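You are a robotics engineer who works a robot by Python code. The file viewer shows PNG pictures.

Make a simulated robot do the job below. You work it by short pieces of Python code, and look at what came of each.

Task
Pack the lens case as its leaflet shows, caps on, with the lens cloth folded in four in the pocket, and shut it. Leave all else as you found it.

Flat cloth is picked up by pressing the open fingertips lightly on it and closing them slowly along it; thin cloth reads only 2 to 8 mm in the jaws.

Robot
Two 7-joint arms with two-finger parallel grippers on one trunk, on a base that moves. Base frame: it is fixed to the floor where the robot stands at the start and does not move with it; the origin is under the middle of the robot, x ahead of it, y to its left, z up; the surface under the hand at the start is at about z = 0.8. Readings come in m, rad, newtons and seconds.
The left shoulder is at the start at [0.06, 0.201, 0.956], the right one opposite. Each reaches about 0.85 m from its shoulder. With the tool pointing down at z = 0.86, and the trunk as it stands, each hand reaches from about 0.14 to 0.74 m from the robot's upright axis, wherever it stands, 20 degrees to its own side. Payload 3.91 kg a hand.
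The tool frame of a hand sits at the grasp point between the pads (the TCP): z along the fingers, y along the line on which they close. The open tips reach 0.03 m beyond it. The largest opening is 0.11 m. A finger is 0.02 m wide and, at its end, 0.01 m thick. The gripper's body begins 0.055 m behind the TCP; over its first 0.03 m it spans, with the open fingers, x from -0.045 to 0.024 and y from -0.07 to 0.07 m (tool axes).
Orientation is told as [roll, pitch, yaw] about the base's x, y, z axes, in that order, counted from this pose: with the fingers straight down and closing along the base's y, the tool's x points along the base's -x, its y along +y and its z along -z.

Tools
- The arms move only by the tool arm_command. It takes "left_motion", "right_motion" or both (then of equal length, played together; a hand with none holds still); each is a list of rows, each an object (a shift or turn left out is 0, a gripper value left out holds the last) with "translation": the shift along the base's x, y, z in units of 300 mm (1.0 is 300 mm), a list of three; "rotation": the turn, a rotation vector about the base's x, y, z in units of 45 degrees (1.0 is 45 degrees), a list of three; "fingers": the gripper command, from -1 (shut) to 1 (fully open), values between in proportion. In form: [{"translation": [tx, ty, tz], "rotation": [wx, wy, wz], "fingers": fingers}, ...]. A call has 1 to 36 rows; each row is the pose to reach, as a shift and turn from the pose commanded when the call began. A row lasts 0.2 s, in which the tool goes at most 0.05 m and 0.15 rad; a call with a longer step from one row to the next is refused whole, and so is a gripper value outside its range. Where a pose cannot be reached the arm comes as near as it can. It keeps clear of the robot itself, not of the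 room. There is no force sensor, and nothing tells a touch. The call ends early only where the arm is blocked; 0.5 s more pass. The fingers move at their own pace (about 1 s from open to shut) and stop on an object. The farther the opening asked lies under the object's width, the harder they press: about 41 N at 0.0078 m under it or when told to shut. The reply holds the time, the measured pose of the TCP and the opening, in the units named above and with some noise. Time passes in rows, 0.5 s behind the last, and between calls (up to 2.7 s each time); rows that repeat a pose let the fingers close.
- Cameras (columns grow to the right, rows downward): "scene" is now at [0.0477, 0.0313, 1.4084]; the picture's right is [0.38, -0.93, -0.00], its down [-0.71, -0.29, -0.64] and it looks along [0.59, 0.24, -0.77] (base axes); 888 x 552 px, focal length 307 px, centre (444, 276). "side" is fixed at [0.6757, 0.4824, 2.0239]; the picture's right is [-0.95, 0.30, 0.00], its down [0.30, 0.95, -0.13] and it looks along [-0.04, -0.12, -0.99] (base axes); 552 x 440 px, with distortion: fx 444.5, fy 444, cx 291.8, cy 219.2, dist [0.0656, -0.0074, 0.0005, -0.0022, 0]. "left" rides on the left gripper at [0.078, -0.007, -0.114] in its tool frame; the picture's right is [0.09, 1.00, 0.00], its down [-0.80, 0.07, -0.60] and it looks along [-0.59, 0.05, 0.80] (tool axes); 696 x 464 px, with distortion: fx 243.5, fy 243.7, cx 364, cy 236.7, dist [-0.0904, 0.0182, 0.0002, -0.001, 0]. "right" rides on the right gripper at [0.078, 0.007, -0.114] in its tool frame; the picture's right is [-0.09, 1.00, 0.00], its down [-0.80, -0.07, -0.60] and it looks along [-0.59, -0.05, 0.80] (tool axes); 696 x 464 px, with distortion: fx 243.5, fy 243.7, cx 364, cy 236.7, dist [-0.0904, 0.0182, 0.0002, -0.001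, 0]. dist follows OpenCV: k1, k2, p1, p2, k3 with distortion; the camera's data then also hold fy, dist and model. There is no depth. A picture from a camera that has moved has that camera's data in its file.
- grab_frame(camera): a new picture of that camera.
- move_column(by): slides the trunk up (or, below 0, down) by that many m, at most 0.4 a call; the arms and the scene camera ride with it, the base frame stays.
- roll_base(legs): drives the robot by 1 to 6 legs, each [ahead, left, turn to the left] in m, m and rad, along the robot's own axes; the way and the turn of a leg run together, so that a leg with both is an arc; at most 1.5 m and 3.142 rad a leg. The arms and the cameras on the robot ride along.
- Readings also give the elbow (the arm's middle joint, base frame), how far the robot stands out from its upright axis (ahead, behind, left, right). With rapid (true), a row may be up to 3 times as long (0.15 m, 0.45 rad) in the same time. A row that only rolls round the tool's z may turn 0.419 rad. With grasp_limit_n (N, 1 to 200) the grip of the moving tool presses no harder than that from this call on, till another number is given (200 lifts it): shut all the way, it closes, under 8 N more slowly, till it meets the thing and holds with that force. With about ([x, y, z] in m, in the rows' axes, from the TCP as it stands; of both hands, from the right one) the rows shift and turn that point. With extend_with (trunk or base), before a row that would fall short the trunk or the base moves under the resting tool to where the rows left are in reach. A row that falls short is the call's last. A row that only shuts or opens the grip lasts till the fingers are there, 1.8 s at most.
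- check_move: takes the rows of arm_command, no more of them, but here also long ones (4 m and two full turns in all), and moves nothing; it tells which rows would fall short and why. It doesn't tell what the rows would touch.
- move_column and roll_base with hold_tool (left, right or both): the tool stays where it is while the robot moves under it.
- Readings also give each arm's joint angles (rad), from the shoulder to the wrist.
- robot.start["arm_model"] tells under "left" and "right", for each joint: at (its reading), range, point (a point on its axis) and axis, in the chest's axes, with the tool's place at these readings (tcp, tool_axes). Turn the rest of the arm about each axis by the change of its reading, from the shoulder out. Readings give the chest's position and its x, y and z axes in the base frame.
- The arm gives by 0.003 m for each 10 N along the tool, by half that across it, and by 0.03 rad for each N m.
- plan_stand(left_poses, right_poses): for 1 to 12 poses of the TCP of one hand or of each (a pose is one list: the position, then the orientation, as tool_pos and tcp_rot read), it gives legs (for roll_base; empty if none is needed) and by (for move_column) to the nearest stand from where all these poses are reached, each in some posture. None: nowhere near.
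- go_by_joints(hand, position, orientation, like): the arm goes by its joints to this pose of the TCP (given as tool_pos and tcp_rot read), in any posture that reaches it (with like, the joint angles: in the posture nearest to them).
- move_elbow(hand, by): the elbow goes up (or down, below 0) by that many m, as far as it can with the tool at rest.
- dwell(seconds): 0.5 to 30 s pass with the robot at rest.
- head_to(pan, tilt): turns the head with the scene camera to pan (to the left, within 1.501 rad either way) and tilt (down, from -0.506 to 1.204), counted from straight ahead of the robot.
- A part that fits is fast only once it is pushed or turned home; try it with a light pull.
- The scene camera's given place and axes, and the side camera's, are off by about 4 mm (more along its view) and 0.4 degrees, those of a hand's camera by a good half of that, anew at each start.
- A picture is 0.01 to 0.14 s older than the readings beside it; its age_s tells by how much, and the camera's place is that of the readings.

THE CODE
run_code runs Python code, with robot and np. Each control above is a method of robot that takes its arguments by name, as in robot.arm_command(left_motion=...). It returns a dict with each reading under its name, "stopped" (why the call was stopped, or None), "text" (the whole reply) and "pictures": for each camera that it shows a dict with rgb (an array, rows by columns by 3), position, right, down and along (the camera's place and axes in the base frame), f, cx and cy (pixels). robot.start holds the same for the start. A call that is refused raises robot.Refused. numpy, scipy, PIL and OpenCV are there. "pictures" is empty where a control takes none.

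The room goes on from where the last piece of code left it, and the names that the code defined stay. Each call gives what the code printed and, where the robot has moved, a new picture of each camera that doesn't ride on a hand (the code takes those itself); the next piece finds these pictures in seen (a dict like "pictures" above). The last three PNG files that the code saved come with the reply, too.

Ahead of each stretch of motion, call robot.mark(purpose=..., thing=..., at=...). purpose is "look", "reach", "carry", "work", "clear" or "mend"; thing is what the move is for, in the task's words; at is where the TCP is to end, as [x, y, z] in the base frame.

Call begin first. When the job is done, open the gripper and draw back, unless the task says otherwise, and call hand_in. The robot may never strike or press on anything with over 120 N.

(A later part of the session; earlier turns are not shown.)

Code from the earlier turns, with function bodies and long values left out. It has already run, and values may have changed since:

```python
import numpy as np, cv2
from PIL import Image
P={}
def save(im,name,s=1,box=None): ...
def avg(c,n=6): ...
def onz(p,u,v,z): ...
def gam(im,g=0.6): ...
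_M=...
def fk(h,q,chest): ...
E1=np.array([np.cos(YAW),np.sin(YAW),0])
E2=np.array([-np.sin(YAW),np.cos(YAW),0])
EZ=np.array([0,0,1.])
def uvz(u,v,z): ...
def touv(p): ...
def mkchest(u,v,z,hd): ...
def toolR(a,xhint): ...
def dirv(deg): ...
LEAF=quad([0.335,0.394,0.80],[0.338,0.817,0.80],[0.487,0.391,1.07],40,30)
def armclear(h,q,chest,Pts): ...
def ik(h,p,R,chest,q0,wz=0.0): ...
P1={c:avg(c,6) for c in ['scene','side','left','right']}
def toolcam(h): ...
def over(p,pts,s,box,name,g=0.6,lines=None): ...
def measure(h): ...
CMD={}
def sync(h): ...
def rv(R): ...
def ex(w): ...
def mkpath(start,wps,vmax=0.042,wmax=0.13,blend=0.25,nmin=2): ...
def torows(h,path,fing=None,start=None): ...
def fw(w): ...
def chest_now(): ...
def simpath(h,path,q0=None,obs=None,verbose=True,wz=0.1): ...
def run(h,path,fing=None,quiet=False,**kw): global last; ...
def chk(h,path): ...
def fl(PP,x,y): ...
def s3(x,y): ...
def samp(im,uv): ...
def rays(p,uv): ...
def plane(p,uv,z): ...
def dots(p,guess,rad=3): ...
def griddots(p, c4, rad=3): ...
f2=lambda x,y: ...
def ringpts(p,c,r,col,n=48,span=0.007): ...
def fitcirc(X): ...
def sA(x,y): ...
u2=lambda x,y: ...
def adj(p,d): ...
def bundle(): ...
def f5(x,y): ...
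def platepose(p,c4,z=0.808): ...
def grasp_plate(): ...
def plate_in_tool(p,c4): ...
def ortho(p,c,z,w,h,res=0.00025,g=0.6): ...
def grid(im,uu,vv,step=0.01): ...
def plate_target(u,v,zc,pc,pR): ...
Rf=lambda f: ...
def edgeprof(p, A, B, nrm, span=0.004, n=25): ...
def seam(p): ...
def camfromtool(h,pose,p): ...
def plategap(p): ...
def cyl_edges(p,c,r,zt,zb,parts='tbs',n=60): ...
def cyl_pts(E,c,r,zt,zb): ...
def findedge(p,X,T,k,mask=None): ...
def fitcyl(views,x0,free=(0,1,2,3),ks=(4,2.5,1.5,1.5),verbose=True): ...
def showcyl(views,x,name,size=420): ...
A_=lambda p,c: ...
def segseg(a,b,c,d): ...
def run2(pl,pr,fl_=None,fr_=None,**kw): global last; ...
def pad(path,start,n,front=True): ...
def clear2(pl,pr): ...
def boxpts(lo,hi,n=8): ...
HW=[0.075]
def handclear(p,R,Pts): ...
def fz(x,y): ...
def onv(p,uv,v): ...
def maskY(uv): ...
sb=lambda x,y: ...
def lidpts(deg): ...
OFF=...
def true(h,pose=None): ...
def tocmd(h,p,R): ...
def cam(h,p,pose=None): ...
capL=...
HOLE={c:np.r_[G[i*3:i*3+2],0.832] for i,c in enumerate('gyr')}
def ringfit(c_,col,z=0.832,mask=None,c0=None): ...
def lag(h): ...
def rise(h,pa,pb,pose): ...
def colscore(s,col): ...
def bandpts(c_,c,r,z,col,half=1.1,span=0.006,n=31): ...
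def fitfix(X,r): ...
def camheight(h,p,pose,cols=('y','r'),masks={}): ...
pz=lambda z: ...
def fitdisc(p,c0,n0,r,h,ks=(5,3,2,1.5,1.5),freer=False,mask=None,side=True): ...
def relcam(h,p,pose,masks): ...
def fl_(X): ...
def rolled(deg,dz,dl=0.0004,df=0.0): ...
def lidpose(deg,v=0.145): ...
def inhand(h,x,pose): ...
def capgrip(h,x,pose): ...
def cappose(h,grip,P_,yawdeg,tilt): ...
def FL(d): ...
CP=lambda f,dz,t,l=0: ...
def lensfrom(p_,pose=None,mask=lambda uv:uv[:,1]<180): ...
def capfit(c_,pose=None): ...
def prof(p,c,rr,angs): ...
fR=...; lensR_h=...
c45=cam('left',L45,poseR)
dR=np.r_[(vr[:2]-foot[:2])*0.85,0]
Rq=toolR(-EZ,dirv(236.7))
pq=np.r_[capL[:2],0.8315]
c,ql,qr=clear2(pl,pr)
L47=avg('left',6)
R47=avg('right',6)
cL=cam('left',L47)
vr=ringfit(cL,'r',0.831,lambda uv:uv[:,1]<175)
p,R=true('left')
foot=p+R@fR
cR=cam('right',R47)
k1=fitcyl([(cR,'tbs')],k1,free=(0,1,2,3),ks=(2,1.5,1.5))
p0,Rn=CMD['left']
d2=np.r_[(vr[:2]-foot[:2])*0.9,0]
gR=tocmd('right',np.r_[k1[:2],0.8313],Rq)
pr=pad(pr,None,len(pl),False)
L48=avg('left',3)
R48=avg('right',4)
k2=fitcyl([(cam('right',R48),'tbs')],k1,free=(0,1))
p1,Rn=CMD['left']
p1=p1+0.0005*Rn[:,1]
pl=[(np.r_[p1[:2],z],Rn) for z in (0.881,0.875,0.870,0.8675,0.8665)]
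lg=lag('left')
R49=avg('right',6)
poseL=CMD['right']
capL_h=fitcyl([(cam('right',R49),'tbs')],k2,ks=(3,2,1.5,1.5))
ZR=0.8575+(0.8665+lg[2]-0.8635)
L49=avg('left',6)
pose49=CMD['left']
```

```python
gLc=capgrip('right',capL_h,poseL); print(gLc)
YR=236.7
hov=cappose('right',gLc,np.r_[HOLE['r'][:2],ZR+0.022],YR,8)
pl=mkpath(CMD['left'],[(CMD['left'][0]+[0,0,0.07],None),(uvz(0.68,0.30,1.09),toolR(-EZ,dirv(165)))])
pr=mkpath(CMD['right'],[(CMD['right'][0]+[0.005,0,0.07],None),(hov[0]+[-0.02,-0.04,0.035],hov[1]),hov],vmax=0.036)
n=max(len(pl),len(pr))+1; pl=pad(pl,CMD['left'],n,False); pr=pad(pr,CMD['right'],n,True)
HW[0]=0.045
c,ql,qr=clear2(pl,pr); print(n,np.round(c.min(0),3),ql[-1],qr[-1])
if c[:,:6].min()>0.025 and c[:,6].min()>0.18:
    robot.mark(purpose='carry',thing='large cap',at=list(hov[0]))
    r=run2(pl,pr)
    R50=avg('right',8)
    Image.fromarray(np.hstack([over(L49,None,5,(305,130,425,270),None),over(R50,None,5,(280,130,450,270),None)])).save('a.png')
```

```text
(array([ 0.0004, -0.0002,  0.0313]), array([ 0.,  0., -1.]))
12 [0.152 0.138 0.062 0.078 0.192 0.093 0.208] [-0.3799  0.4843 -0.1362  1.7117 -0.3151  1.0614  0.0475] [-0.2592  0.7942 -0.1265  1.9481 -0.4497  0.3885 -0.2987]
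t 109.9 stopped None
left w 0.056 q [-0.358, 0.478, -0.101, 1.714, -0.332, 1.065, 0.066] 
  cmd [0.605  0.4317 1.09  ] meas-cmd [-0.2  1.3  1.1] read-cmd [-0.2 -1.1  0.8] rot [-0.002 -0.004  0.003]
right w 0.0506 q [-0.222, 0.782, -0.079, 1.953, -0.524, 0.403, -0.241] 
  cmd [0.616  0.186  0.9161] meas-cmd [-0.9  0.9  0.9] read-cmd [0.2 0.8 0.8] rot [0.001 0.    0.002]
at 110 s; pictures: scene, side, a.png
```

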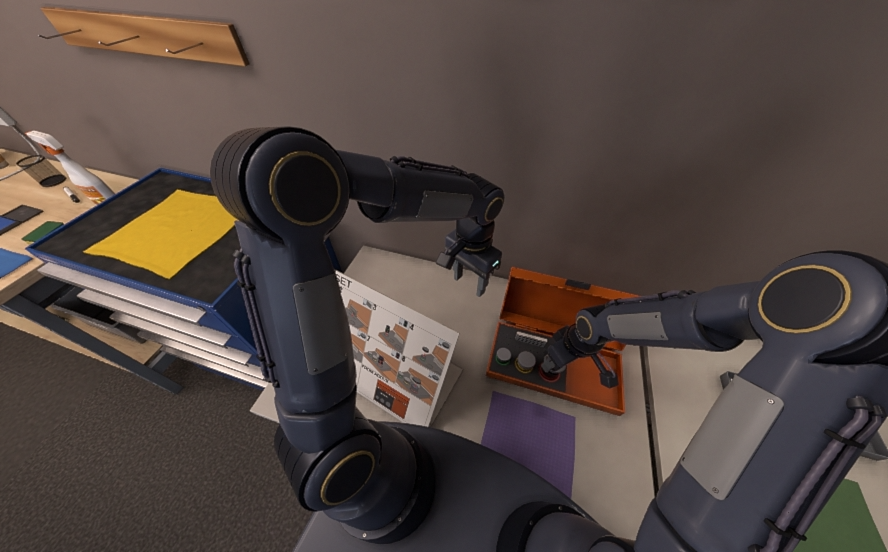

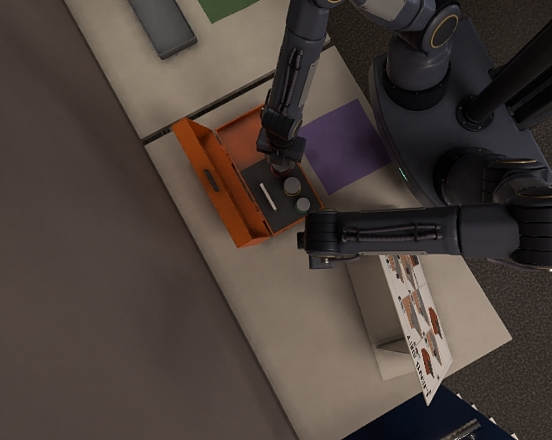

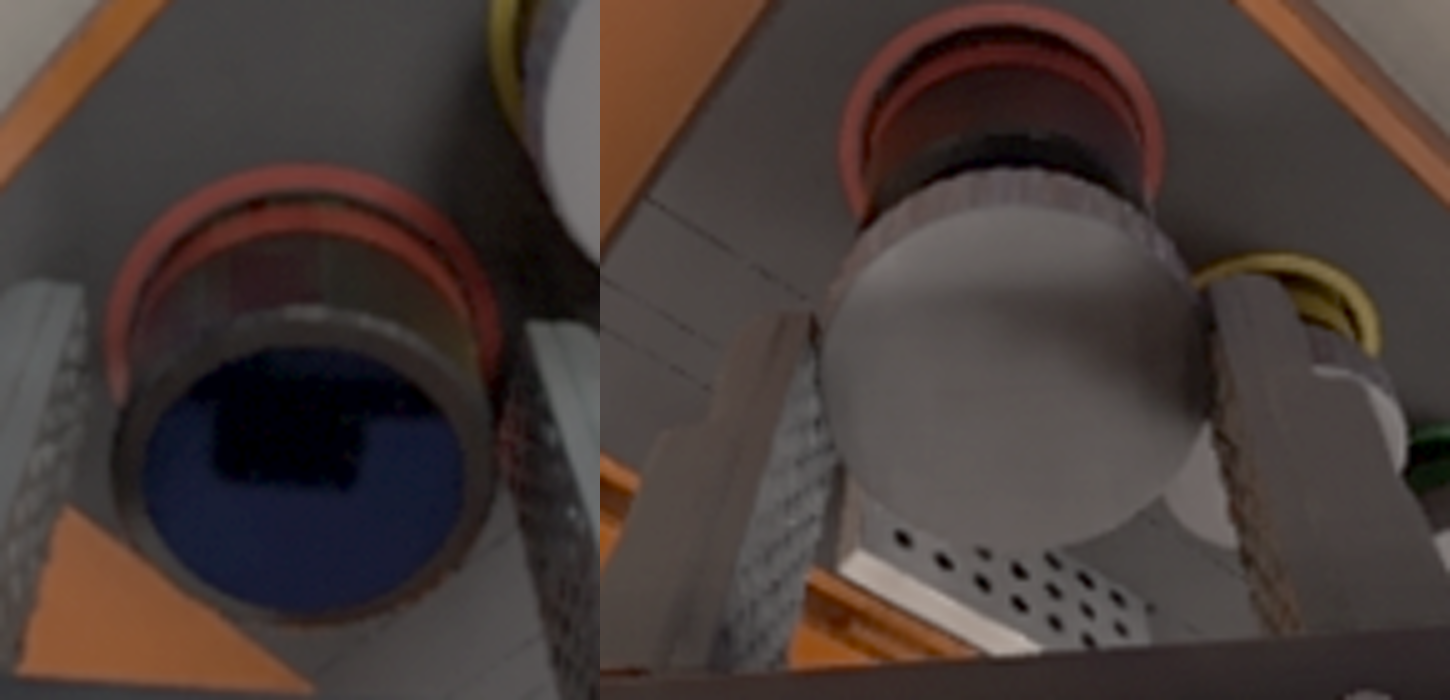

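```python
fwd=-dirv(YR); lat=np.cross(EZ,fwd)
uv=bandpts(c45,lensR_h[:2],0.023,0.833,'r')
for z in (0.831,0.833,0.835): X=plane(c45,uv,z); print('band on table',z,fitfix(X,0.023)-lensR_h[:2])
cL=cam('left',L49,pose49); v=ringfit(cL,'r',0.831,lambda uv:uv[:,1]<185); uv=bandpts(cL,v[:2],0.023,0.839,'r',half=0.9,span=0.003); f=fitfix(plane(cL,uv,0.839),0.023); print('L band-ring',FL(f-v[:2]))
def lensfromR(p_,ref,mask):
    c_=cam('right',p_); v=ringfit(c_,'r',0.831,mask)
    uv=bandpts(c_,v[:2],0.023,0.839,'r',half=0.8,span=0.003); f=fitfix(plane(c_,uv,0.839),0.023)
    print('ring',FL(v[:2]-ref[:2]),'band',FL(f-ref[:2]),'band-ring',FL(f-v[:2])); return c_,f,v
def capfitR(c_):
    p,R=true('right'); top=p+R@(gLc[0]+gLc[1]*0.0116)
    xb,Xb,e=fitdisc(c_,top,R@gLc[1],0.0253,0.0116,ks=(2,1.5,1.5)); print('cap moved in hand',FL(xb[:3]-top),round(1000*(xb[2]-top[2]),2),'tilt',np.degrees(np.arctan(-xb[3:5]@fwd[:2])),np.degrees(np.arctan(xb[3:5]@lat[:2]))); return Xb
c50,f50,v50=lensfromR(R50,HOLE['r'],lambda uv:uv[:,1]<166); capfitR(c50)
LR=np.r_[f50,ZR]
CP=lambda f,dz,t,l=0:cappose('right',gLc,LR+fwd*f+lat*l+EZ*dz,YR,t)
if np.linalg.norm(f50-HOLE['r'][:2])<0.004:
    robot.mark(purpose='work',thing='large cap',at=list(CP(0,-0.008,0)[0]))
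    r=run('right',[CP(-0.0007,0.014,8),CP(-0.0014,0.006,8),CP(-0.0014,0.002,8),CP(-0.0014,0.0008,8)]); print(lag('right'))
    R51=avg('right',8); c51,f51,v51=lensfromR(R51,LR,lambda uv:uv[:,1]<172); Xb=capfitR(c51); over(c51,Xb,8,(300,130,430,250),'a.png')
```

```text
band on table 0.831 [0.0005 0.    ]
band on table 0.833 [-0.0002 -0.0001]
band on table 0.835 [-0.001  -0.0001]
r 0.831 [0.6199 0.1881 0.026 ] vs hole mm [ 0.2 -0.9] 23 0.00003
L band-ring [0.04 0.39]
r 0.831 [0.6212 0.1883 0.0258] vs hole mm [ 1.5 -0.7] 49 0.00003
ring [ 0.23 -1.61] band [ 0.68 -1.23] band-ring [0.46 0.38]
cap moved in hand [-0.62  0.38] 1.09 tilt 6.4014432161739245 2.564444705075817
t 110.9 stopped None w 0.0506 q [-0.218, 0.841, -0.103, 1.944, -0.539, 0.347, -0.232] chest z 1.1454
  cmd [0.6167 0.1847 0.8949] meas-cmd mm [-0.6  0.8  1.7] read-cmd [-1.1  0.8  1.6] rot [ 0.001 -0.002  0.004] leaf [0.336 0.203 0.198]
[-0.0022  0.0009  0.0011]
r 0.831 [0.6212 0.1882 0.0258] vs hole mm [ 1.5 -0.9] 41 0.00003
ring [-0.6  -0.49] band [-0.08 -0.07] band-ring [0.52 0.42]
cap moved in hand [-0.39  0.25] 0.66 tilt 6.787142252484799 0.32225030965449375
at 111 s; pictures: scene, side, a.png
```

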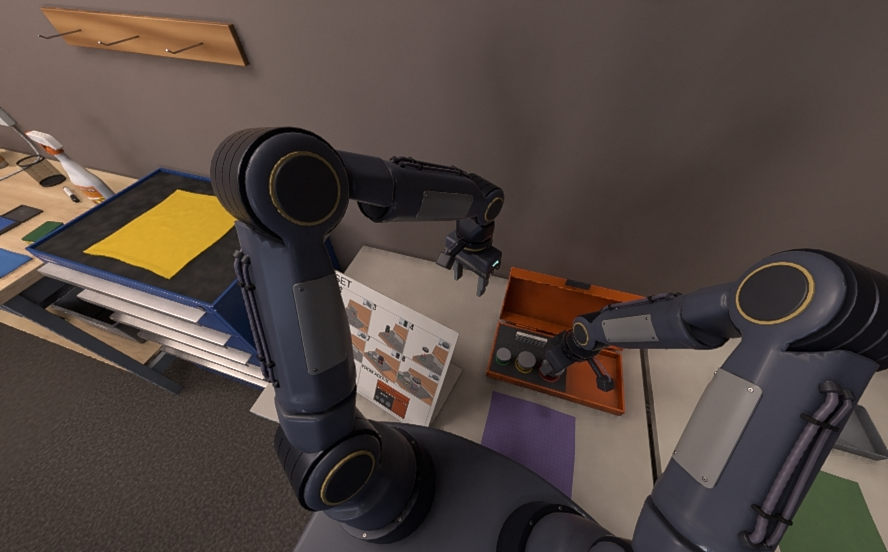

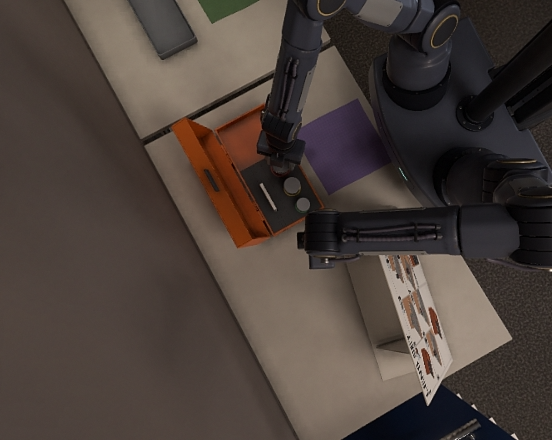

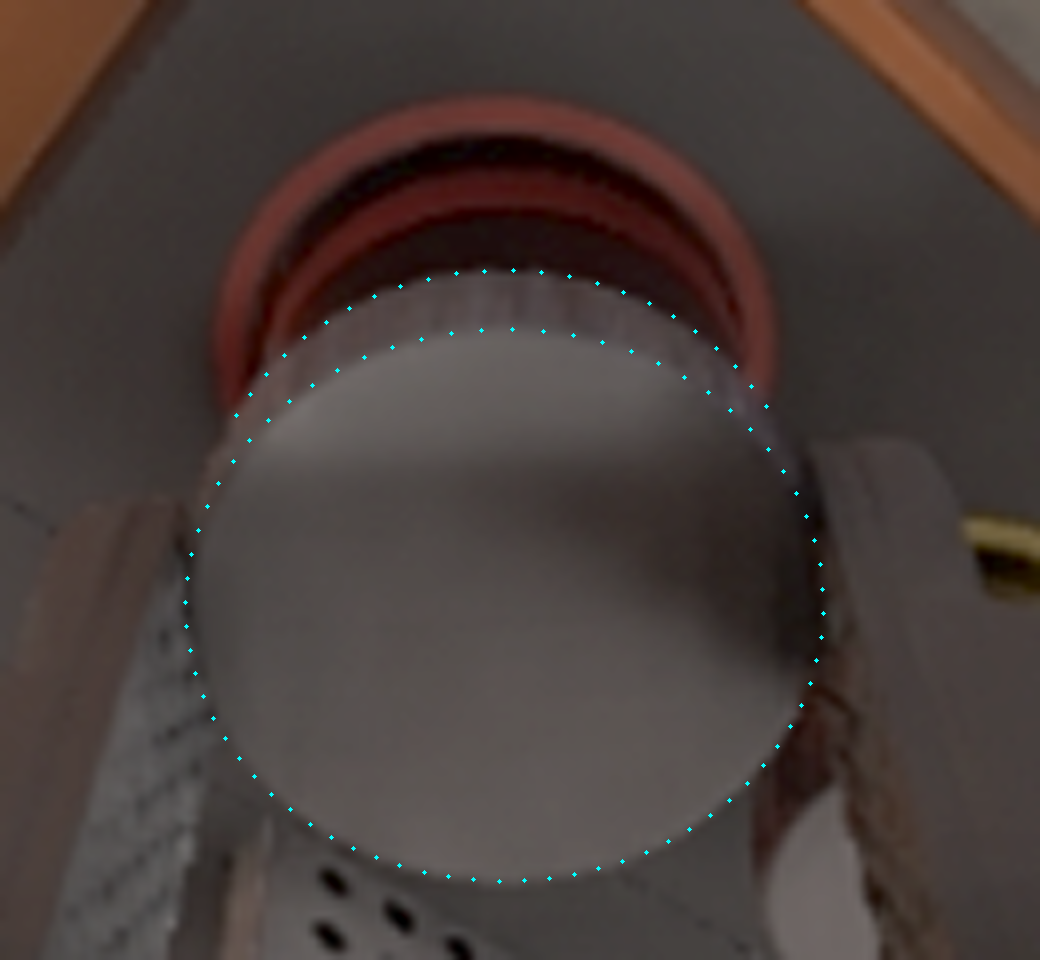

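```python
l_=-0.0003
r=run('right',[CP(-0.0005,0.0,8,l_),CP(0.0004,-0.0004,8,l_),CP(0.0004,-0.001,5.5,l_),CP(0.0004,-0.002,3,l_),CP(0.0003,-0.0035,0.5,l_),CP(0.0002,-0.0058,0,l_)]); print(lag('right'))
R52=avg('right',8); c52,f52,v52=lensfromR(R52,LR,lambda uv:uv[:,1]<176); Xb=capfitR(c52); over(c52,Xb,8,(300,130,430,250),'a.png')
```

```text
t 112.6 stopped None w 0.0506 q [-0.274, 0.911, -0.113, 1.833, -0.517, 0.532, -0.208] chest z 1.1454
  cmd [0.6202 0.1895 0.8886] meas-cmd mm [0.8 0.1 0.8] read-cmd [ 1.  -0.9  0.8] rot [-0.001 -0.     0.001] leaf [0.324 0.187 0.193]
[-0.0004 -0.0003  0.0003]
r 0.831 [0.6207 0.1889 0.0258] vs hole mm [ 0.9 -0.2] 39 0.00003
ring [-0.32  0.38] band [0.28 0.52] band-ring [0.6  0.15]
cap moved in hand [-0.28  0.3 ] 0.56 tilt -0.7665818957174281 0.8825453455419117
at 113 s; pictures: scene, side, a.png
```

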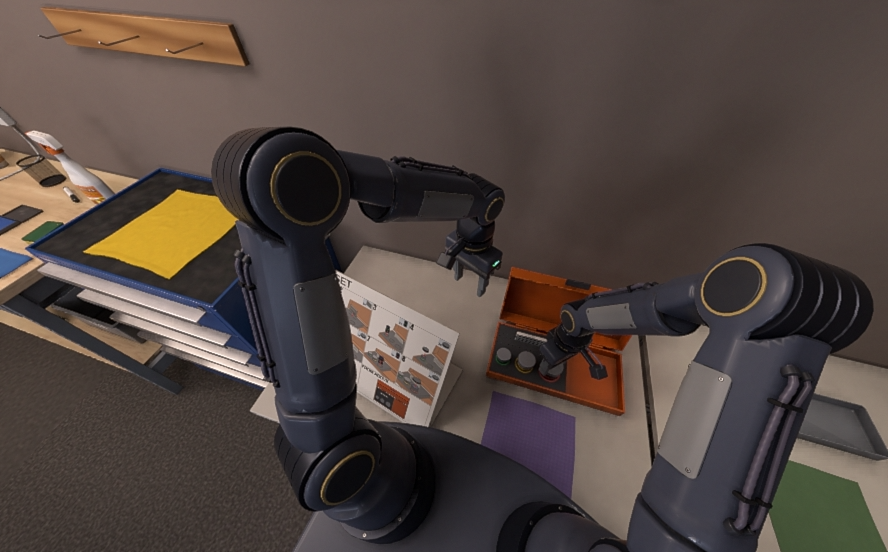

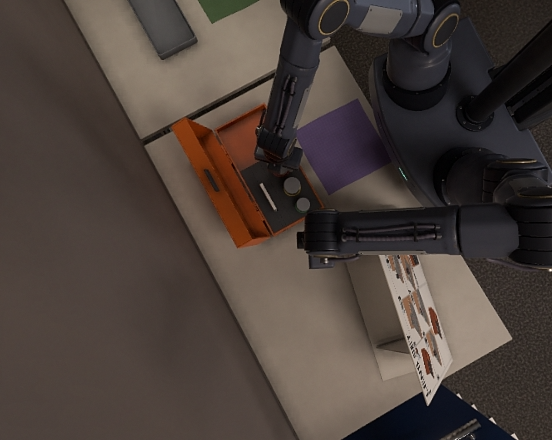

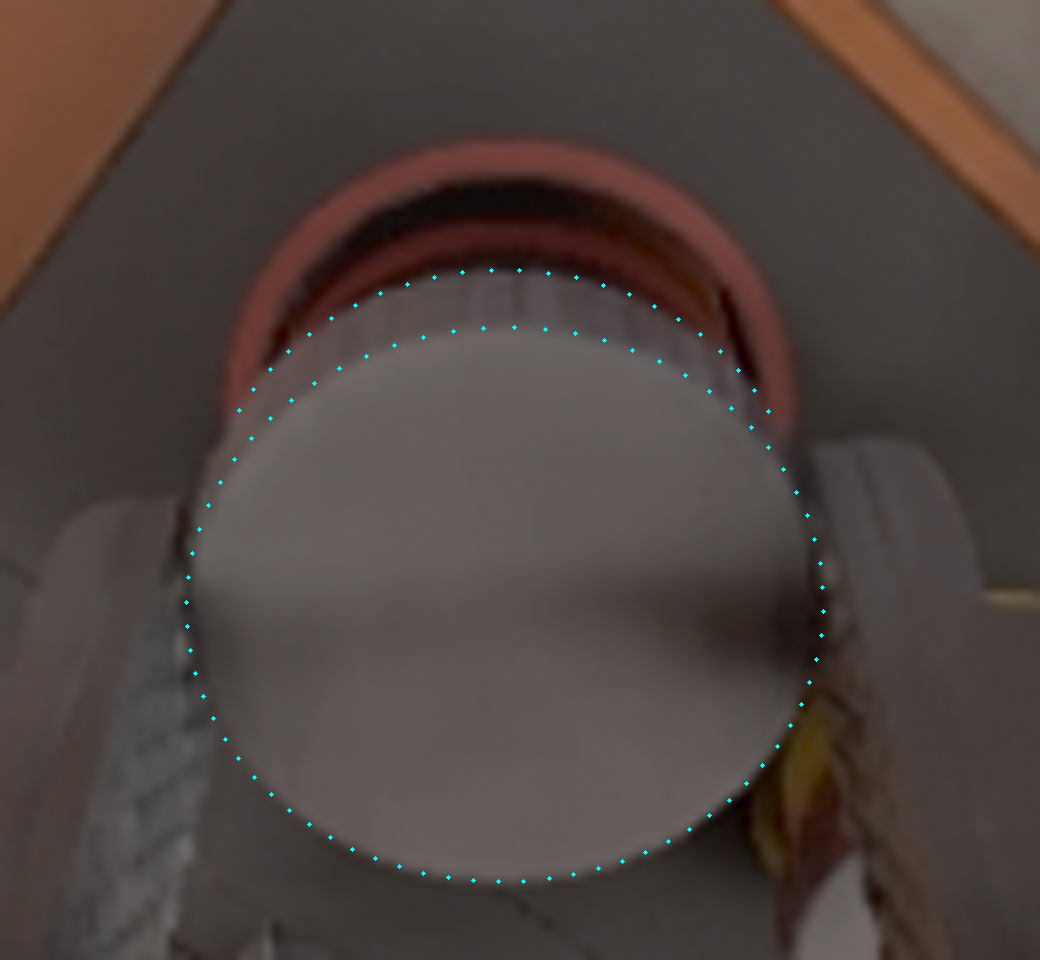

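```python
r=run('right',[CP(0.0002,dz,0,l_) for dz in (-0.009,-0.0125,-0.016,-0.0185)]); lg=lag('right'); print(lg)
R53=avg('right',6); seat=-0.0185+lg[2]
r=run('right',[CP(0.0002,dz,0,l_) for dz in (seat-0.003,seat+0.002,seat+0.006)]); print(lag('right'))
R54=avg('right',6)
rr=np.arange(28,52,0.5)
for nm,p_ in (('slid',R52),('press',R53),('pull',R54)):
    s=prof(p_,(363,197),rr,np.linspace(-0.25,0.25,15)); print(nm,np.round(colscore(s,'r')).astype(int))
Image.fromarray(np.hstack([over(R53,None,8,(318,135,408,210),None),over(R54,None,8,(318,135,408,210),None)])).save('a.png')
```

```text
t 113.6 stopped None w 0.0508 q [-0.272, 0.923, -0.113, 1.824, -0.517, 0.531, -0.208] chest z 1.145
  cmd [0.6202 0.1895 0.8759] meas-cmd mm [-1.2  1.1 11.6] read-cmd [-0.8  0.4 11.5] rot [-0.004  0.002  0.003] leaf [0.324 0.186 0.193]
[-0.0023  0.0009  0.011 ]
t 114.6 stopped None w 0.0506 q [-0.276, 0.899, -0.112, 1.838, -0.515, 0.541, -0.209] chest z 1.1447
  cmd [0.6202 0.1895 0.8929] meas-cmd mm [-0.5  0.7  0.7] read-cmd [-1.2 -1.   1.3] rot [-0.     0.003  0.002] leaf [0.325 0.189 0.193]
[-0.0022 -0.      0.0005]
slid [ 7  7  7  7  7  7  7  7  6  6  6  6  6  7  8  9 12 15 18 20 22 21 20 17 13  9  6  4  3  2  2  3  5  8 13 19 25 32 38 41 42 40 35 29 22 15 10  7]
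press [ 6  7  7  7  7  7  6  6  6  6  6  7  7  9 11 13 16 19 21 21 20 18 14 11  7  5  3  2  2  3  3  5  9 14 20 26 33 38 41 41 39 34 28 21 15 10  7  5]
pull [ 6  6  6  7  7  7  7  7  7  7  8  9 11 13 17 20 24 28 30 31 30 28 24 20 15 12 10  8  6  6  5  5  4  5  6  8 11 15 21 28 35 40 43 43 40 34 27 20]
at 115 s; pictures: scene, side, a.png
```

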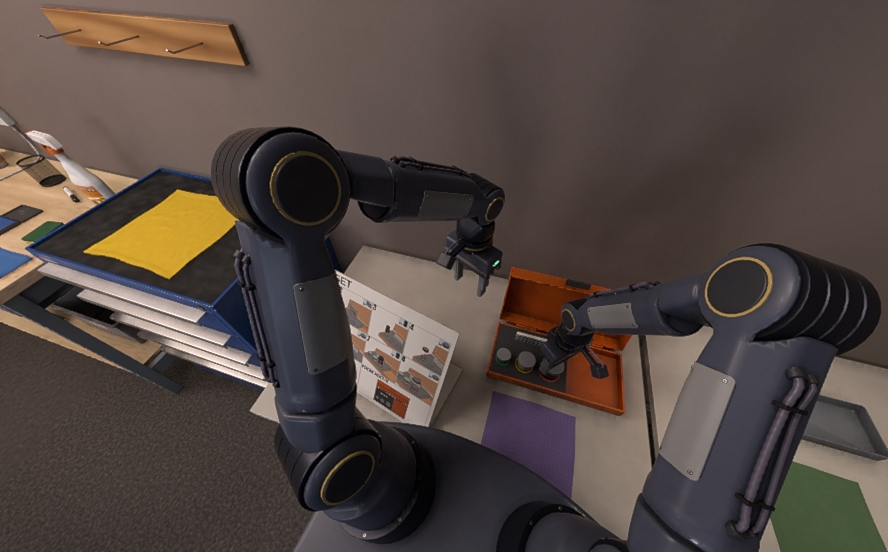

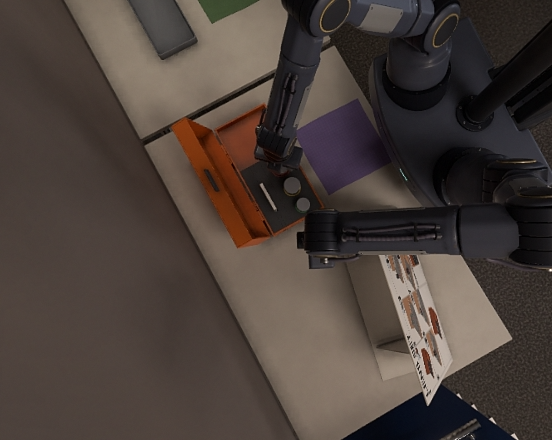

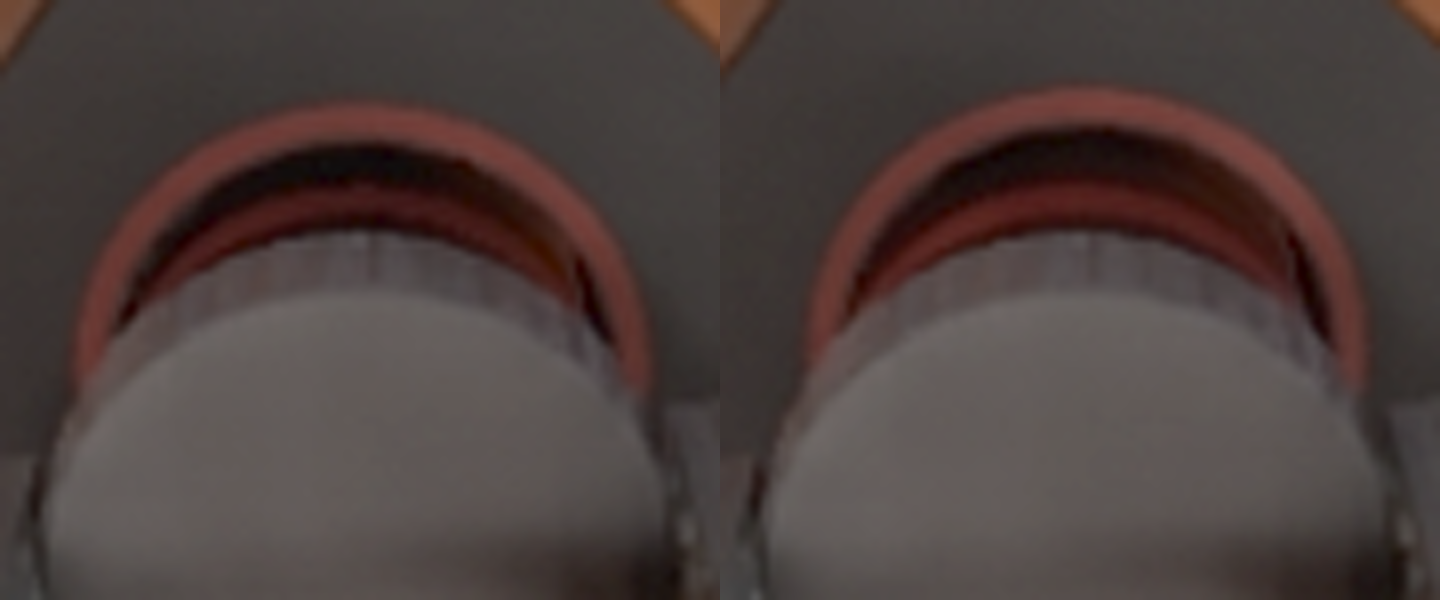

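```python
sd_=CP(0.0002,seat-0.0008,0,l_)
robot.mark(purpose='clear',thing='large cap',at=list(sd_[0]))
r=run('right',[sd_,sd_],fing=[None,fw(0.061)])
save(gam(P['scene'],0.5),'a.png',8,(470,350,600,460))
for nm,(u,v) in {'foot1':(499,441),'foot2':(521,445)}.items(): print(nm,touv(onz(P['scene'],u,v,0.0)))
print([touv(onz(P['scene'],u,v,z)) for u,v,z in [(532,381,0.55),(532,381,0.65),(532,381,0.75)]])
save(gam(P['right'],0.5),'b.png',3,(330,0,696,130))
print([plane(A_(P1['left'],'left'),[f2(a,b)],z)[0] for a,b in [(748,900),(790,840),(850,836),(960,843),(1010,872),(1040,925)] for z in (0.2,)])
```

```text
t 115.4 stopped None w 0.0606 q [-0.276, 0.916, -0.115, 1.831, -0.517, 0.529, -0.206] chest z 1.1448
  cmd [0.6202 0.1895 0.8861] meas-cmd mm [0.3 1.2 0.5] read-cmd [ 0.3 -0.2  1.9] rot [-0.001  0.002  0.003] leaf [0.323 0.187 0.194]
foot1 [ 0.3799 -0.1492  0.    ]
foot2 [ 0.3814 -0.2388  0.    ]
[array([ 0.4227, -0.1643,  0.55  ]), array([ 0.3797, -0.1427,  0.65  ]), array([ 0.3366, -0.1211,  0.75  ])]
[array([0.1331, 0.2496, 0.2   ]), array([0.2282, 0.1722, 0.2   ]), array([0.2409, 0.0595, 0.2   ]), array([ 0.2393, -0.1484,  0.2   ]), array([ 0.1987, -0.2325,  0.2   ]), array([ 0.1267, -0.2639,  0.2   ])]
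at 115 s; pictures: scene, side, a.png, b.png
```

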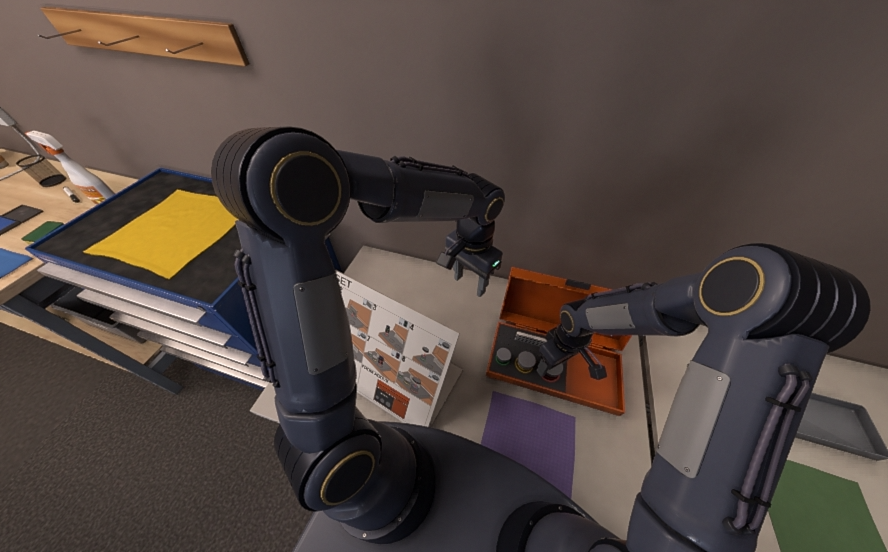

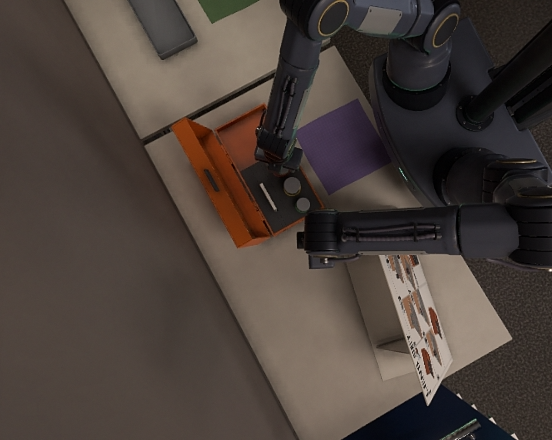

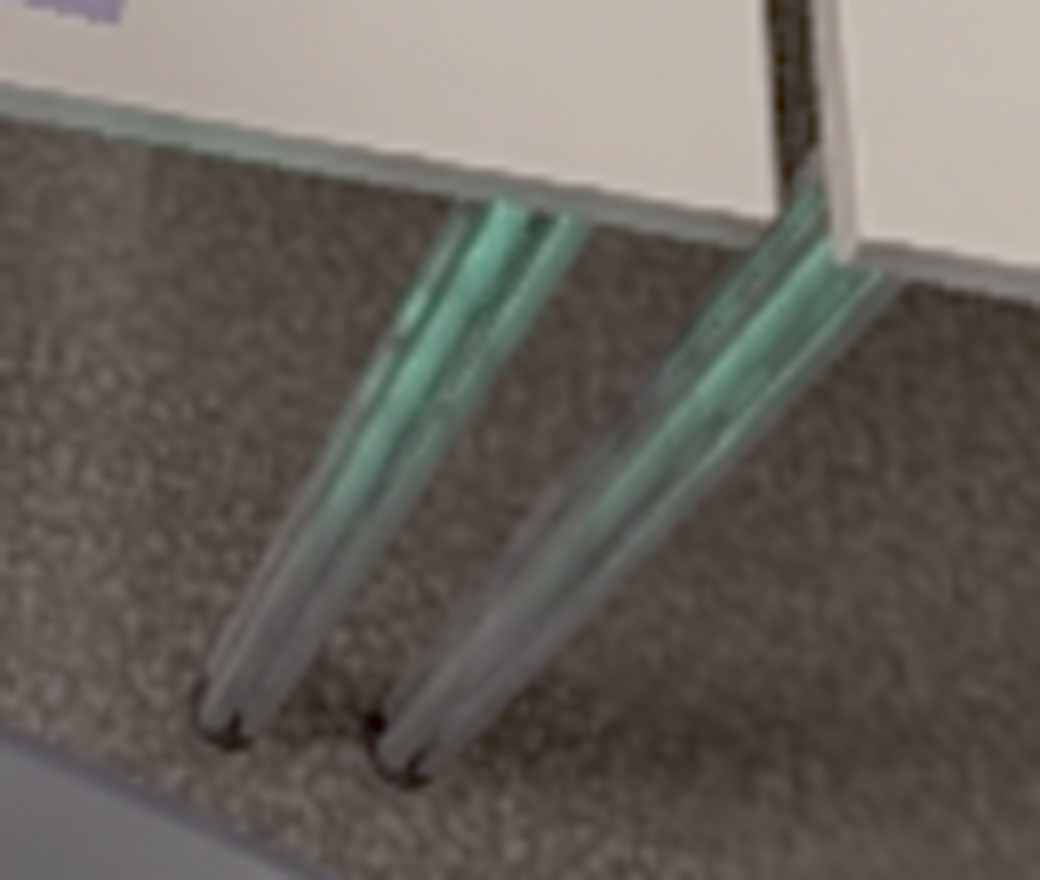

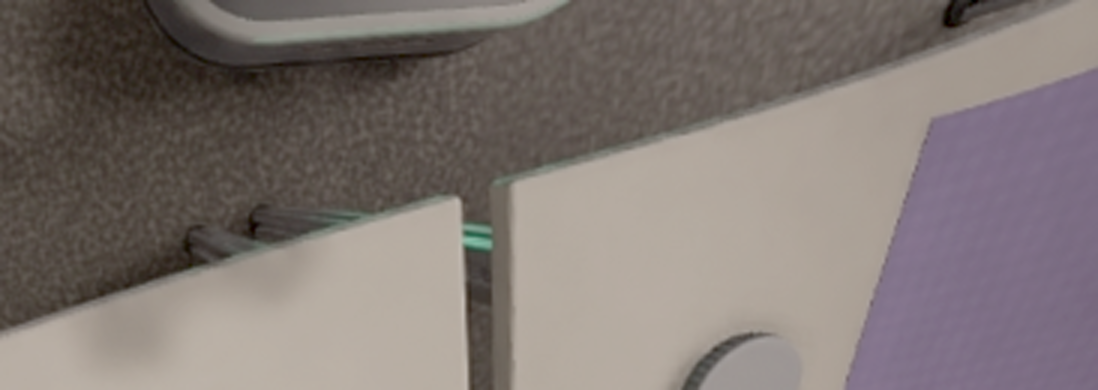

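```python
print(OFF, CMD)
p=avg('side',3); save(p['rgb'],'side.png',2)
p2=avg('scene',3); save(p2['rgb'],'scene.png',1.5)
print(last['text'])
```

```text
{'left': (array([ 0.0002, -0.0004,  0.0005]), array([0., 0., 0.])), 'right': (array([ 0.0013, -0.0001,  0.0005]), array([0.    , 0.001 , 0.0014]))} {'left': (array([0.605 , 0.4317, 1.09  ]), array([[-0.9659,  0.2588,  0.    ],
       [ 0.2588,  0.9659,  0.    ],
       [ 0.    ,  0.    , -1.    ]])), 'right': (array([0.6202, 0.1895, 0.8861]), array([[-0.5502, -0.835 ,  0.001 ],
       [-0.835 ,  0.5502, -0.    ],
       [-0.0005, -0.0008, -1.    ]]))}
t: 115.4
left_tool_pos: [0.6058, 0.4305, 1.0906]
left_tcp_rot: [-0.003, -0.005, -0.258]
left_width: 0.056
left_joint angles: [-0.36, 0.48, -0.101, 1.712, -0.332, 1.063, 0.068]
left_elbow: [0.341, 0.5177, 1.4464]
right_tool_pos: [0.6205, 0.1893, 0.888]
right_tcp_rot: [0.001, 0.002, 0.99]
right_width: 0.0606
right_joint angles: [-0.276, 0.916, -0.115, 1.831, -0.517, 0.529, -0.206]
right_elbow: [0.5078, 0.0794, 1.3642]
right joints allow a turn about the tool's z of: [4.538, -3.316]
trunk travel left (down, up): [-0.589, 0.001]
robot x, y, heading: [0.1658, 0.2429, 0.119]
stands out: [0.508, 0.287, 0.318, 0.289]
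chest position: [0.1717, 0.2449, 1.1448]
chest axes: [[0.9931, 0.1169, -0.0021], [-0.1169, 0.9931, -0.0001], [0.0021, 0.0004, 1.0]]
head pan, tilt: [0.386, 0.873]
at 115 s; pictures: side.png, scene.png
```

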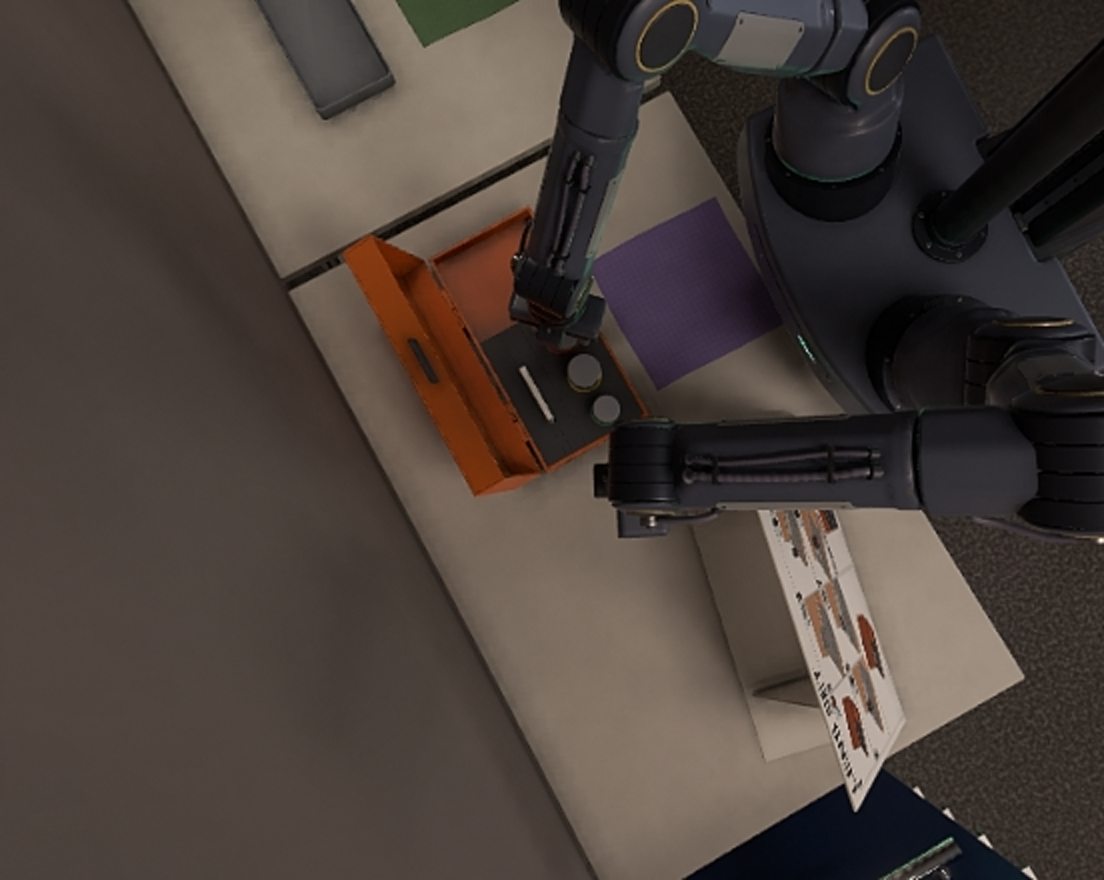

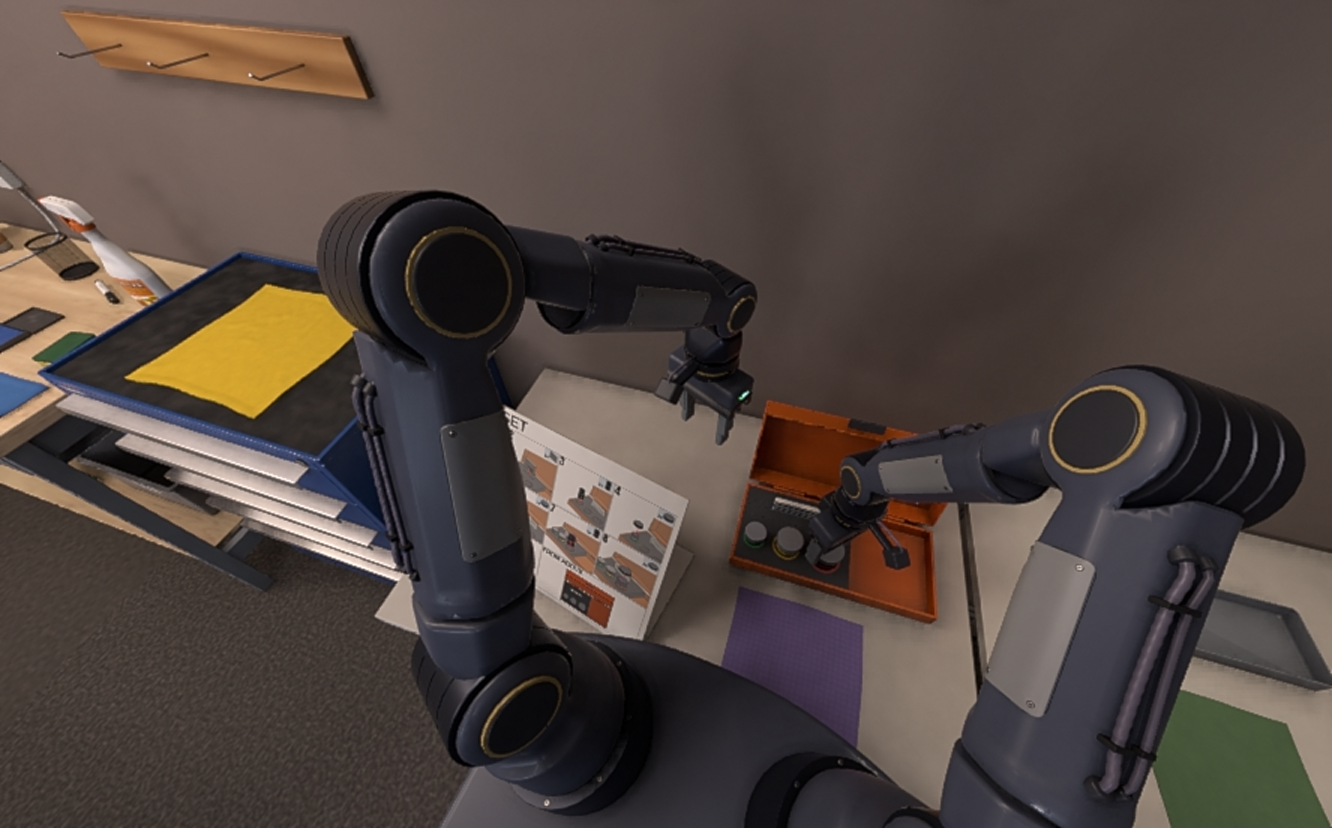

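```python
print(_M['left']['rng'].T, _M['right']['rng'].T)
ch=chest_now()
for h in ('left','right'):
    p,R,J=fk(h,np.array(last[h+'_joint angles']),ch); print(h,[np.round(np.r_[touv(j)[:2],j[2]],3) for j in J])
DOWN=-EZ
def tiltR(tl,xh):  # fingers lean towards +u by tl degrees
    t=np.radians(tl); return toolR(np.sin(t)*E1-np.cos(t)*EZ,xh)
vc=0.086
posesL=[(uvz(.458,vc+.072,.83),tiltR(0,E2)),(uvz(.41,vc+.072,.94),tiltR(0,E2)),(uvz(.53,vc+.072,.83),tiltR(-30,E2))]
posesR=[(uvz(.458,vc-.072,.83),tiltR(0,-E2)),(uvz(.41,vc-.072,.94),tiltR(0,-E2)),(uvz(.53,vc-.072,.83),tiltR(-30,-E2)),
        (uvz(.49,vc,.83),tiltR(0,-E1)),(uvz(.675,-.0,.97),tiltR(0,-E1)),(uvz(.675,-.1,.84),tiltR(0,-E1)),(uvz(.80,.046,1.025),tiltR(10,-E1)),(uvz(.565,.046,.865),tiltR(50,-E1))]
for (bu,bv,bz,hd) in [(0.12,0.125,1.145,0.204),(0.10,0.125,1.145,0.204),(0.14,0.15,1.145,0.204),(0.13,0.2,1.145,0.119),(0.11,0.12,1.05,0.204)]:
    ch=mkchest(bu+0.006,bv,bz,hd); print('---',bu,bv,bz,hd)
    Js={}
    for h,ps in (('left',posesL),('right',posesR)):
        q=np.array(last[h+'_joint angles'])
        for i,(p,R) in enumerate(ps):
            q,e,er=ik(h,p,R,ch,q,0.01)
            pp,RR,J=fk(h,q,ch); Js[h,i]=[J[1],J[3],J[5],pp]
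            print(h,i,np.round(q,2),'e %.3f %.3f'%(e,er),'leaf',np.round(armclear(h,q,ch,LEAF),3),'sw %.3f'%np.linalg.norm(J[5]-J[1]))
    for i in range(3):
        A,B=Js['left',i],Js['right',i]
        print('armarm',round(min(segseg(A[a],A[a+1],B[b],B[b+1]) for a in range(3) for b in range(3)),3),end=' ')
    print()
```

```text
[[-2.2515 -1.4661 -2.5656  0.0349 -2.8623 -2.0071 -3.002 ]
 [ 2.2515  2.0595  2.5656  2.6529  2.8623  2.0071  3.002 ]] [[-2.2515 -1.4661 -2.5656  0.0349 -2.8623 -2.0071 -3.002 ]
 [ 2.2515  2.0595  2.5656  2.6529  2.8623  2.0071  3.002 ]]
left [array([0.289, 0.345, 0.994]), array([0.294, 0.4  , 1.145]), array([0.339, 0.412, 1.235]), array([0.444, 0.438, 1.445]), array([0.52 , 0.394, 1.397]), array([0.68 , 0.299, 1.296]), array([0.68 , 0.299, 1.226])]
right [array([0.264, 0.054, 0.994]), array([ 0.259, -0.001,  1.145]), array([ 0.336, -0.008,  1.21 ]), array([ 0.516, -0.025,  1.363]), array([0.558, 0.002, 1.277]), array([0.647, 0.061, 1.094]), array([0.647, 0.061, 1.024])]
--- 0.12 0.125 1.145 0.204
left 0 [-0.56  1.12 -0.15  2.05 -0.87  0.22 -0.22] e 0.000 0.000 leaf [0.22  0.095 0.042] sw 0.339
left 1 [-0.59  0.74  0.02  2.25 -0.72  0.46 -0.27] e 0.000 0.000 leaf [0.286 0.152 0.096] sw 0.281
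left 2 [-0.11  1.3   0.2   1.4  -0.42  1.1  -0.93] e 0.000 0.000 leaf [0.115 0.015 0.079] sw 0.498
right 0 [-0.47  1.06 -0.32  2.16 -0.83  0.08 -0.44] e 0.000 0.000 leaf [0.351 0.231 0.239] sw 0.308
right 1 [-0.51  0.62 -0.17  2.38 -0.7   0.36 -0.52] e 0.000 0.000 leaf [0.445 0.261 0.248] sw 0.243
right 2 [-0.04  1.21  0.07  1.49 -0.37  1.05 -1.11] e 0.000 0.000 leaf [0.372 0.233 0.245] sw 0.477
right 3 [-0.75  1.19 -0.44  1.96  0.47  0.25  0.07] e 0.000 0.000 leaf [0.3   0.153 0.157] sw 0.363
right 4 [-0.56  1.01 -0.66  1.4   0.26  0.91 -0.02] e 0.000 0.000 leaf [0.36  0.269 0.246] sw 0.497
right 5 [-0.23  1.18 -0.57  1.38  0.28  0.66 -0.24] e 0.000 0.000 leaf [0.345 0.32  0.36 ] sw 0.501
right 6 [-0.47  1.2  -0.64  0.81  0.23  1.13  0.11] e 0.000 0.000 leaf [0.307 0.272 0.251] sw 0.598
right 7 [-0.89  1.39 -0.56  2.2   0.37 -0.87  0.43] e 0.000 0.000 leaf [0.244 0.2   0.194] sw 0.295
armarm 0.144 armarm 0.144 armarm 0.144 
--- 0.1 0.125 1.145 0.204
left 0 [-0.48  1.11 -0.1   1.99 -0.89  0.3  -0.26] e 0.000 0.000 leaf [0.222 0.094 0.042] sw 0.356
left 1 [-0.52  0.75  0.06  2.19 -0.74  0.51 -0.3 ] e 0.000 0.000 leaf [0.296 0.152 0.096] sw 0.297
left 2 [-0.09  1.33  0.23  1.31 -0.44  1.17 -0.95] e 0.000 0.000 leaf [0.11  0.009 0.079] sw 0.516
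right 0 [-0.38  1.04 -0.25  2.09 -0.87  0.17 -0.45] e 0.000 0.000 leaf [0.369 0.231 0.239] sw 0.326
right 1 [-0.42  0.63 -0.1   2.32 -0.73  0.42 -0.53] e 0.000 0.000 leaf [0.457 0.261 0.248] sw 0.261
right 2 [-0.01  1.24  0.11  1.41 -0.41  1.12 -1.1 ] e 0.000 0.000 leaf [0.376 0.233 0.245] sw 0.496
right 3 [-0.72  1.19 -0.45  1.9   0.4   0.29  0.11] e 0.000 0.000 leaf [0.305 0.153 0.157] sw 0.380
right 4 [-0.51  1.04 -0.63  1.3   0.23  0.96  0.01] e 0.000 0.000 leaf [0.36  0.268 0.246] sw 0.517
right 5 [-0.2   1.21 -0.55  1.29  0.25  0.72 -0.2 ] e 0.000 0.000 leaf [0.346 0.321 0.36 ] sw 0.520
right 6 [-0.41  1.26 -0.6   0.64  0.21  1.21  0.13] e 0.000 0.000 leaf [0.299 0.268 0.251] sw 0.617
right 7 [-0.86  1.37 -0.57  2.15  0.35 -0.83  0.4 ] e 0.000 0.000 leaf [0.256 0.205 0.194] sw 0.310
armarm 0.144 armarm 0.144 armarm 0.144 
--- 0.14 0.15 1.145 0.204
left 0 [-0.66  1.15 -0.16  2.05 -0.82  0.2  -0.16] e 0.000 0.000 leaf [0.215 0.096 0.042] sw 0.337
left 1 [-0.71  0.77  0.02  2.25 -0.67  0.45 -0.2 ] e 0.000 0.000 leaf [0.275 0.152 0.096] sw 0.282
left 2 [-0.16  1.31  0.2   1.44 -0.4   1.06 -0.88] e 0.000 0.000 leaf [0.113 0.017 0.079] sw 0.489
right 0 [-0.08  0.99  0.02  2.24 -1.73  0.37  0.26] e 0.000 0.000 leaf [0.379 0.231 0.239] sw 0.284
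right 1 [-0.01  0.58  0.31  2.47 -1.2   0.55 -0.12] e 0.000 0.000 leaf [0.422 0.261 0.248] sw 0.215
right 2 [ 0.27  1.22  0.42  1.6  -0.77  1.14 -0.86] e 0.000 0.000 leaf [0.392 0.233 0.245] sw 0.454
right 3 [-0.65  1.13 -0.37  2.06  0.14  0.14  0.32] e 0.000 0.000 leaf [0.298 0.153 0.157] sw 0.335
right 4 [-0.43  0.89 -0.48  1.51  0.03  0.84  0.09] e 0.000 0.000 leaf [0.372 0.27  0.246] sw 0.474
right 5 [-0.1   1.08 -0.41  1.47  0.03  0.59 -0.12] e 0.000 0.000 leaf [0.36  0.332 0.36 ] sw 0.483
right 6 [-0.41  1.07 -0.44  0.98  0.01  1.03  0.16] e 0.000 0.000 leaf [0.33  0.283 0.251] sw 0.574
right 7 [-0.79  1.36 -0.51  2.29  0.34 -1.01  0.38] e 0.000 0.000 leaf [0.222 0.188 0.194] sw 0.270
armarm 0.144 armarm 0.144 armarm 0.144 
--- 0.13 0.2 1.145 0.119
left 0 [-0.64  1.17 -0.1   1.97 -0.77  0.28 -0.11] e 0.000 0.000 leaf [0.209 0.094 0.042] sw 0.359
left 1 [-0.71  0.82  0.06  2.15 -0.64  0.51 -0.12] e 0.000 0.000 leaf [0.272 0.152 0.096] sw 0.309
left 2 [-0.16  1.34  0.24  1.38 -0.39  1.08 -0.81] e 0.000 0.000 leaf [0.104 0.011 0.079] sw 0.502
right 0 [-0.34  1.01 -0.36  2.18 -0.94  0.05 -0.58] e 0.000 0.000 leaf [0.339 0.231 0.239] sw 0.302
right 1 [-0.33  0.54 -0.19  2.41 -0.78  0.36 -0.74] e 0.000 0.000 leaf [0.411 0.261 0.248] sw 0.233
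right 2 [ 0.01  1.18  0.04  1.5  -0.43  1.07 -1.22] e 0.000 0.000 leaf [0.346 0.233 0.245] sw 0.476
right 3 [-0.63  1.13 -0.44  2.03  0.44  0.18 -0.13] e 0.000 0.000 leaf [0.289 0.153 0.157] sw 0.344
right 4 [-0.5   0.99 -0.66  1.4   0.24  0.91 -0.15] e 0.000 0.000 leaf [0.335 0.264 0.246] sw 0.498
right 5 [-0.16  1.18 -0.57  1.31  0.27  0.71 -0.36] e 0.000 0.000 leaf [0.317 0.306 0.36 ] sw 0.516
right 6 [-0.44  1.17 -0.62  0.83  0.23  1.11 -0.01] e 0.000 0.000 leaf [0.286 0.261 0.251] sw 0.595
right 7 [-0.59  1.28 -0.48  2.26  0.17 -1.04  0.22] e 0.000 0.000 leaf [0.242 0.199 0.194] sw 0.279
armarm 0.144 armarm 0.144 armarm 0.144 
--- 0.11 0.12 1.05 0.204
left 0 [-0.41  0.81  0.08  2.09 -0.77  0.54 -0.37] e 0.000 0.000 leaf [0.208 0.09  0.042] sw 0.327
left 1 [-0.45  0.46  0.25  2.18 -0.53  0.82 -0.46] e 0.000 0.000 leaf [0.26  0.152 0.096] sw 0.301
left 2 [-0.13  1.1   0.25  1.45 -0.37  1.26 -0.93] e 0.000 0.000 leaf [ 0.101 -0.002  0.079] sw 0.488
right 0 [-0.31  0.71 -0.02  2.19 -0.77  0.47 -0.55] e 0.000 0.000 leaf [0.413 0.231 0.239] sw 0.299
right 1 [-0.36  0.31  0.13  2.28 -0.5   0.79 -0.68] e 0.000 0.000 leaf [0.439 0.261 0.248] sw 0.271
right 2 [-0.07  1.01  0.14  1.53 -0.34  1.23 -1.08] e 0.000 0.000 leaf [0.381 0.233 0.245] sw 0.470
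right 3 [-0.87  0.93 -0.52  1.98  0.23  0.49  0.29] e 0.000 0.000 leaf [0.332 0.153 0.157] sw 0.357
right 4 [-0.58  0.87 -0.62  1.28  0.13  1.15  0.08] e 0.000 0.000 leaf [0.354 0.267 0.246] sw 0.522
right 5 [-0.29  0.99 -0.56  1.38  0.15  0.84 -0.14] e 0.000 0.000 leaf [0.347 0.321 0.36 ] sw 0.501
right 6 [-0.43  1.17 -0.57  0.52  0.15  1.42  0.17] e 0.000 0.000 leaf [0.276 0.255 0.251] sw 0.629
right 7 [-1.05  1.07 -0.7   2.28  0.34 -0.61  0.34] e 0.000 0.000 leaf [0.303 0.214 0.194] sw 0.271
armarm 0.144 armarm 0.144 armarm 0.144
at 115 s; pictures: none, as the robot has not moved
```

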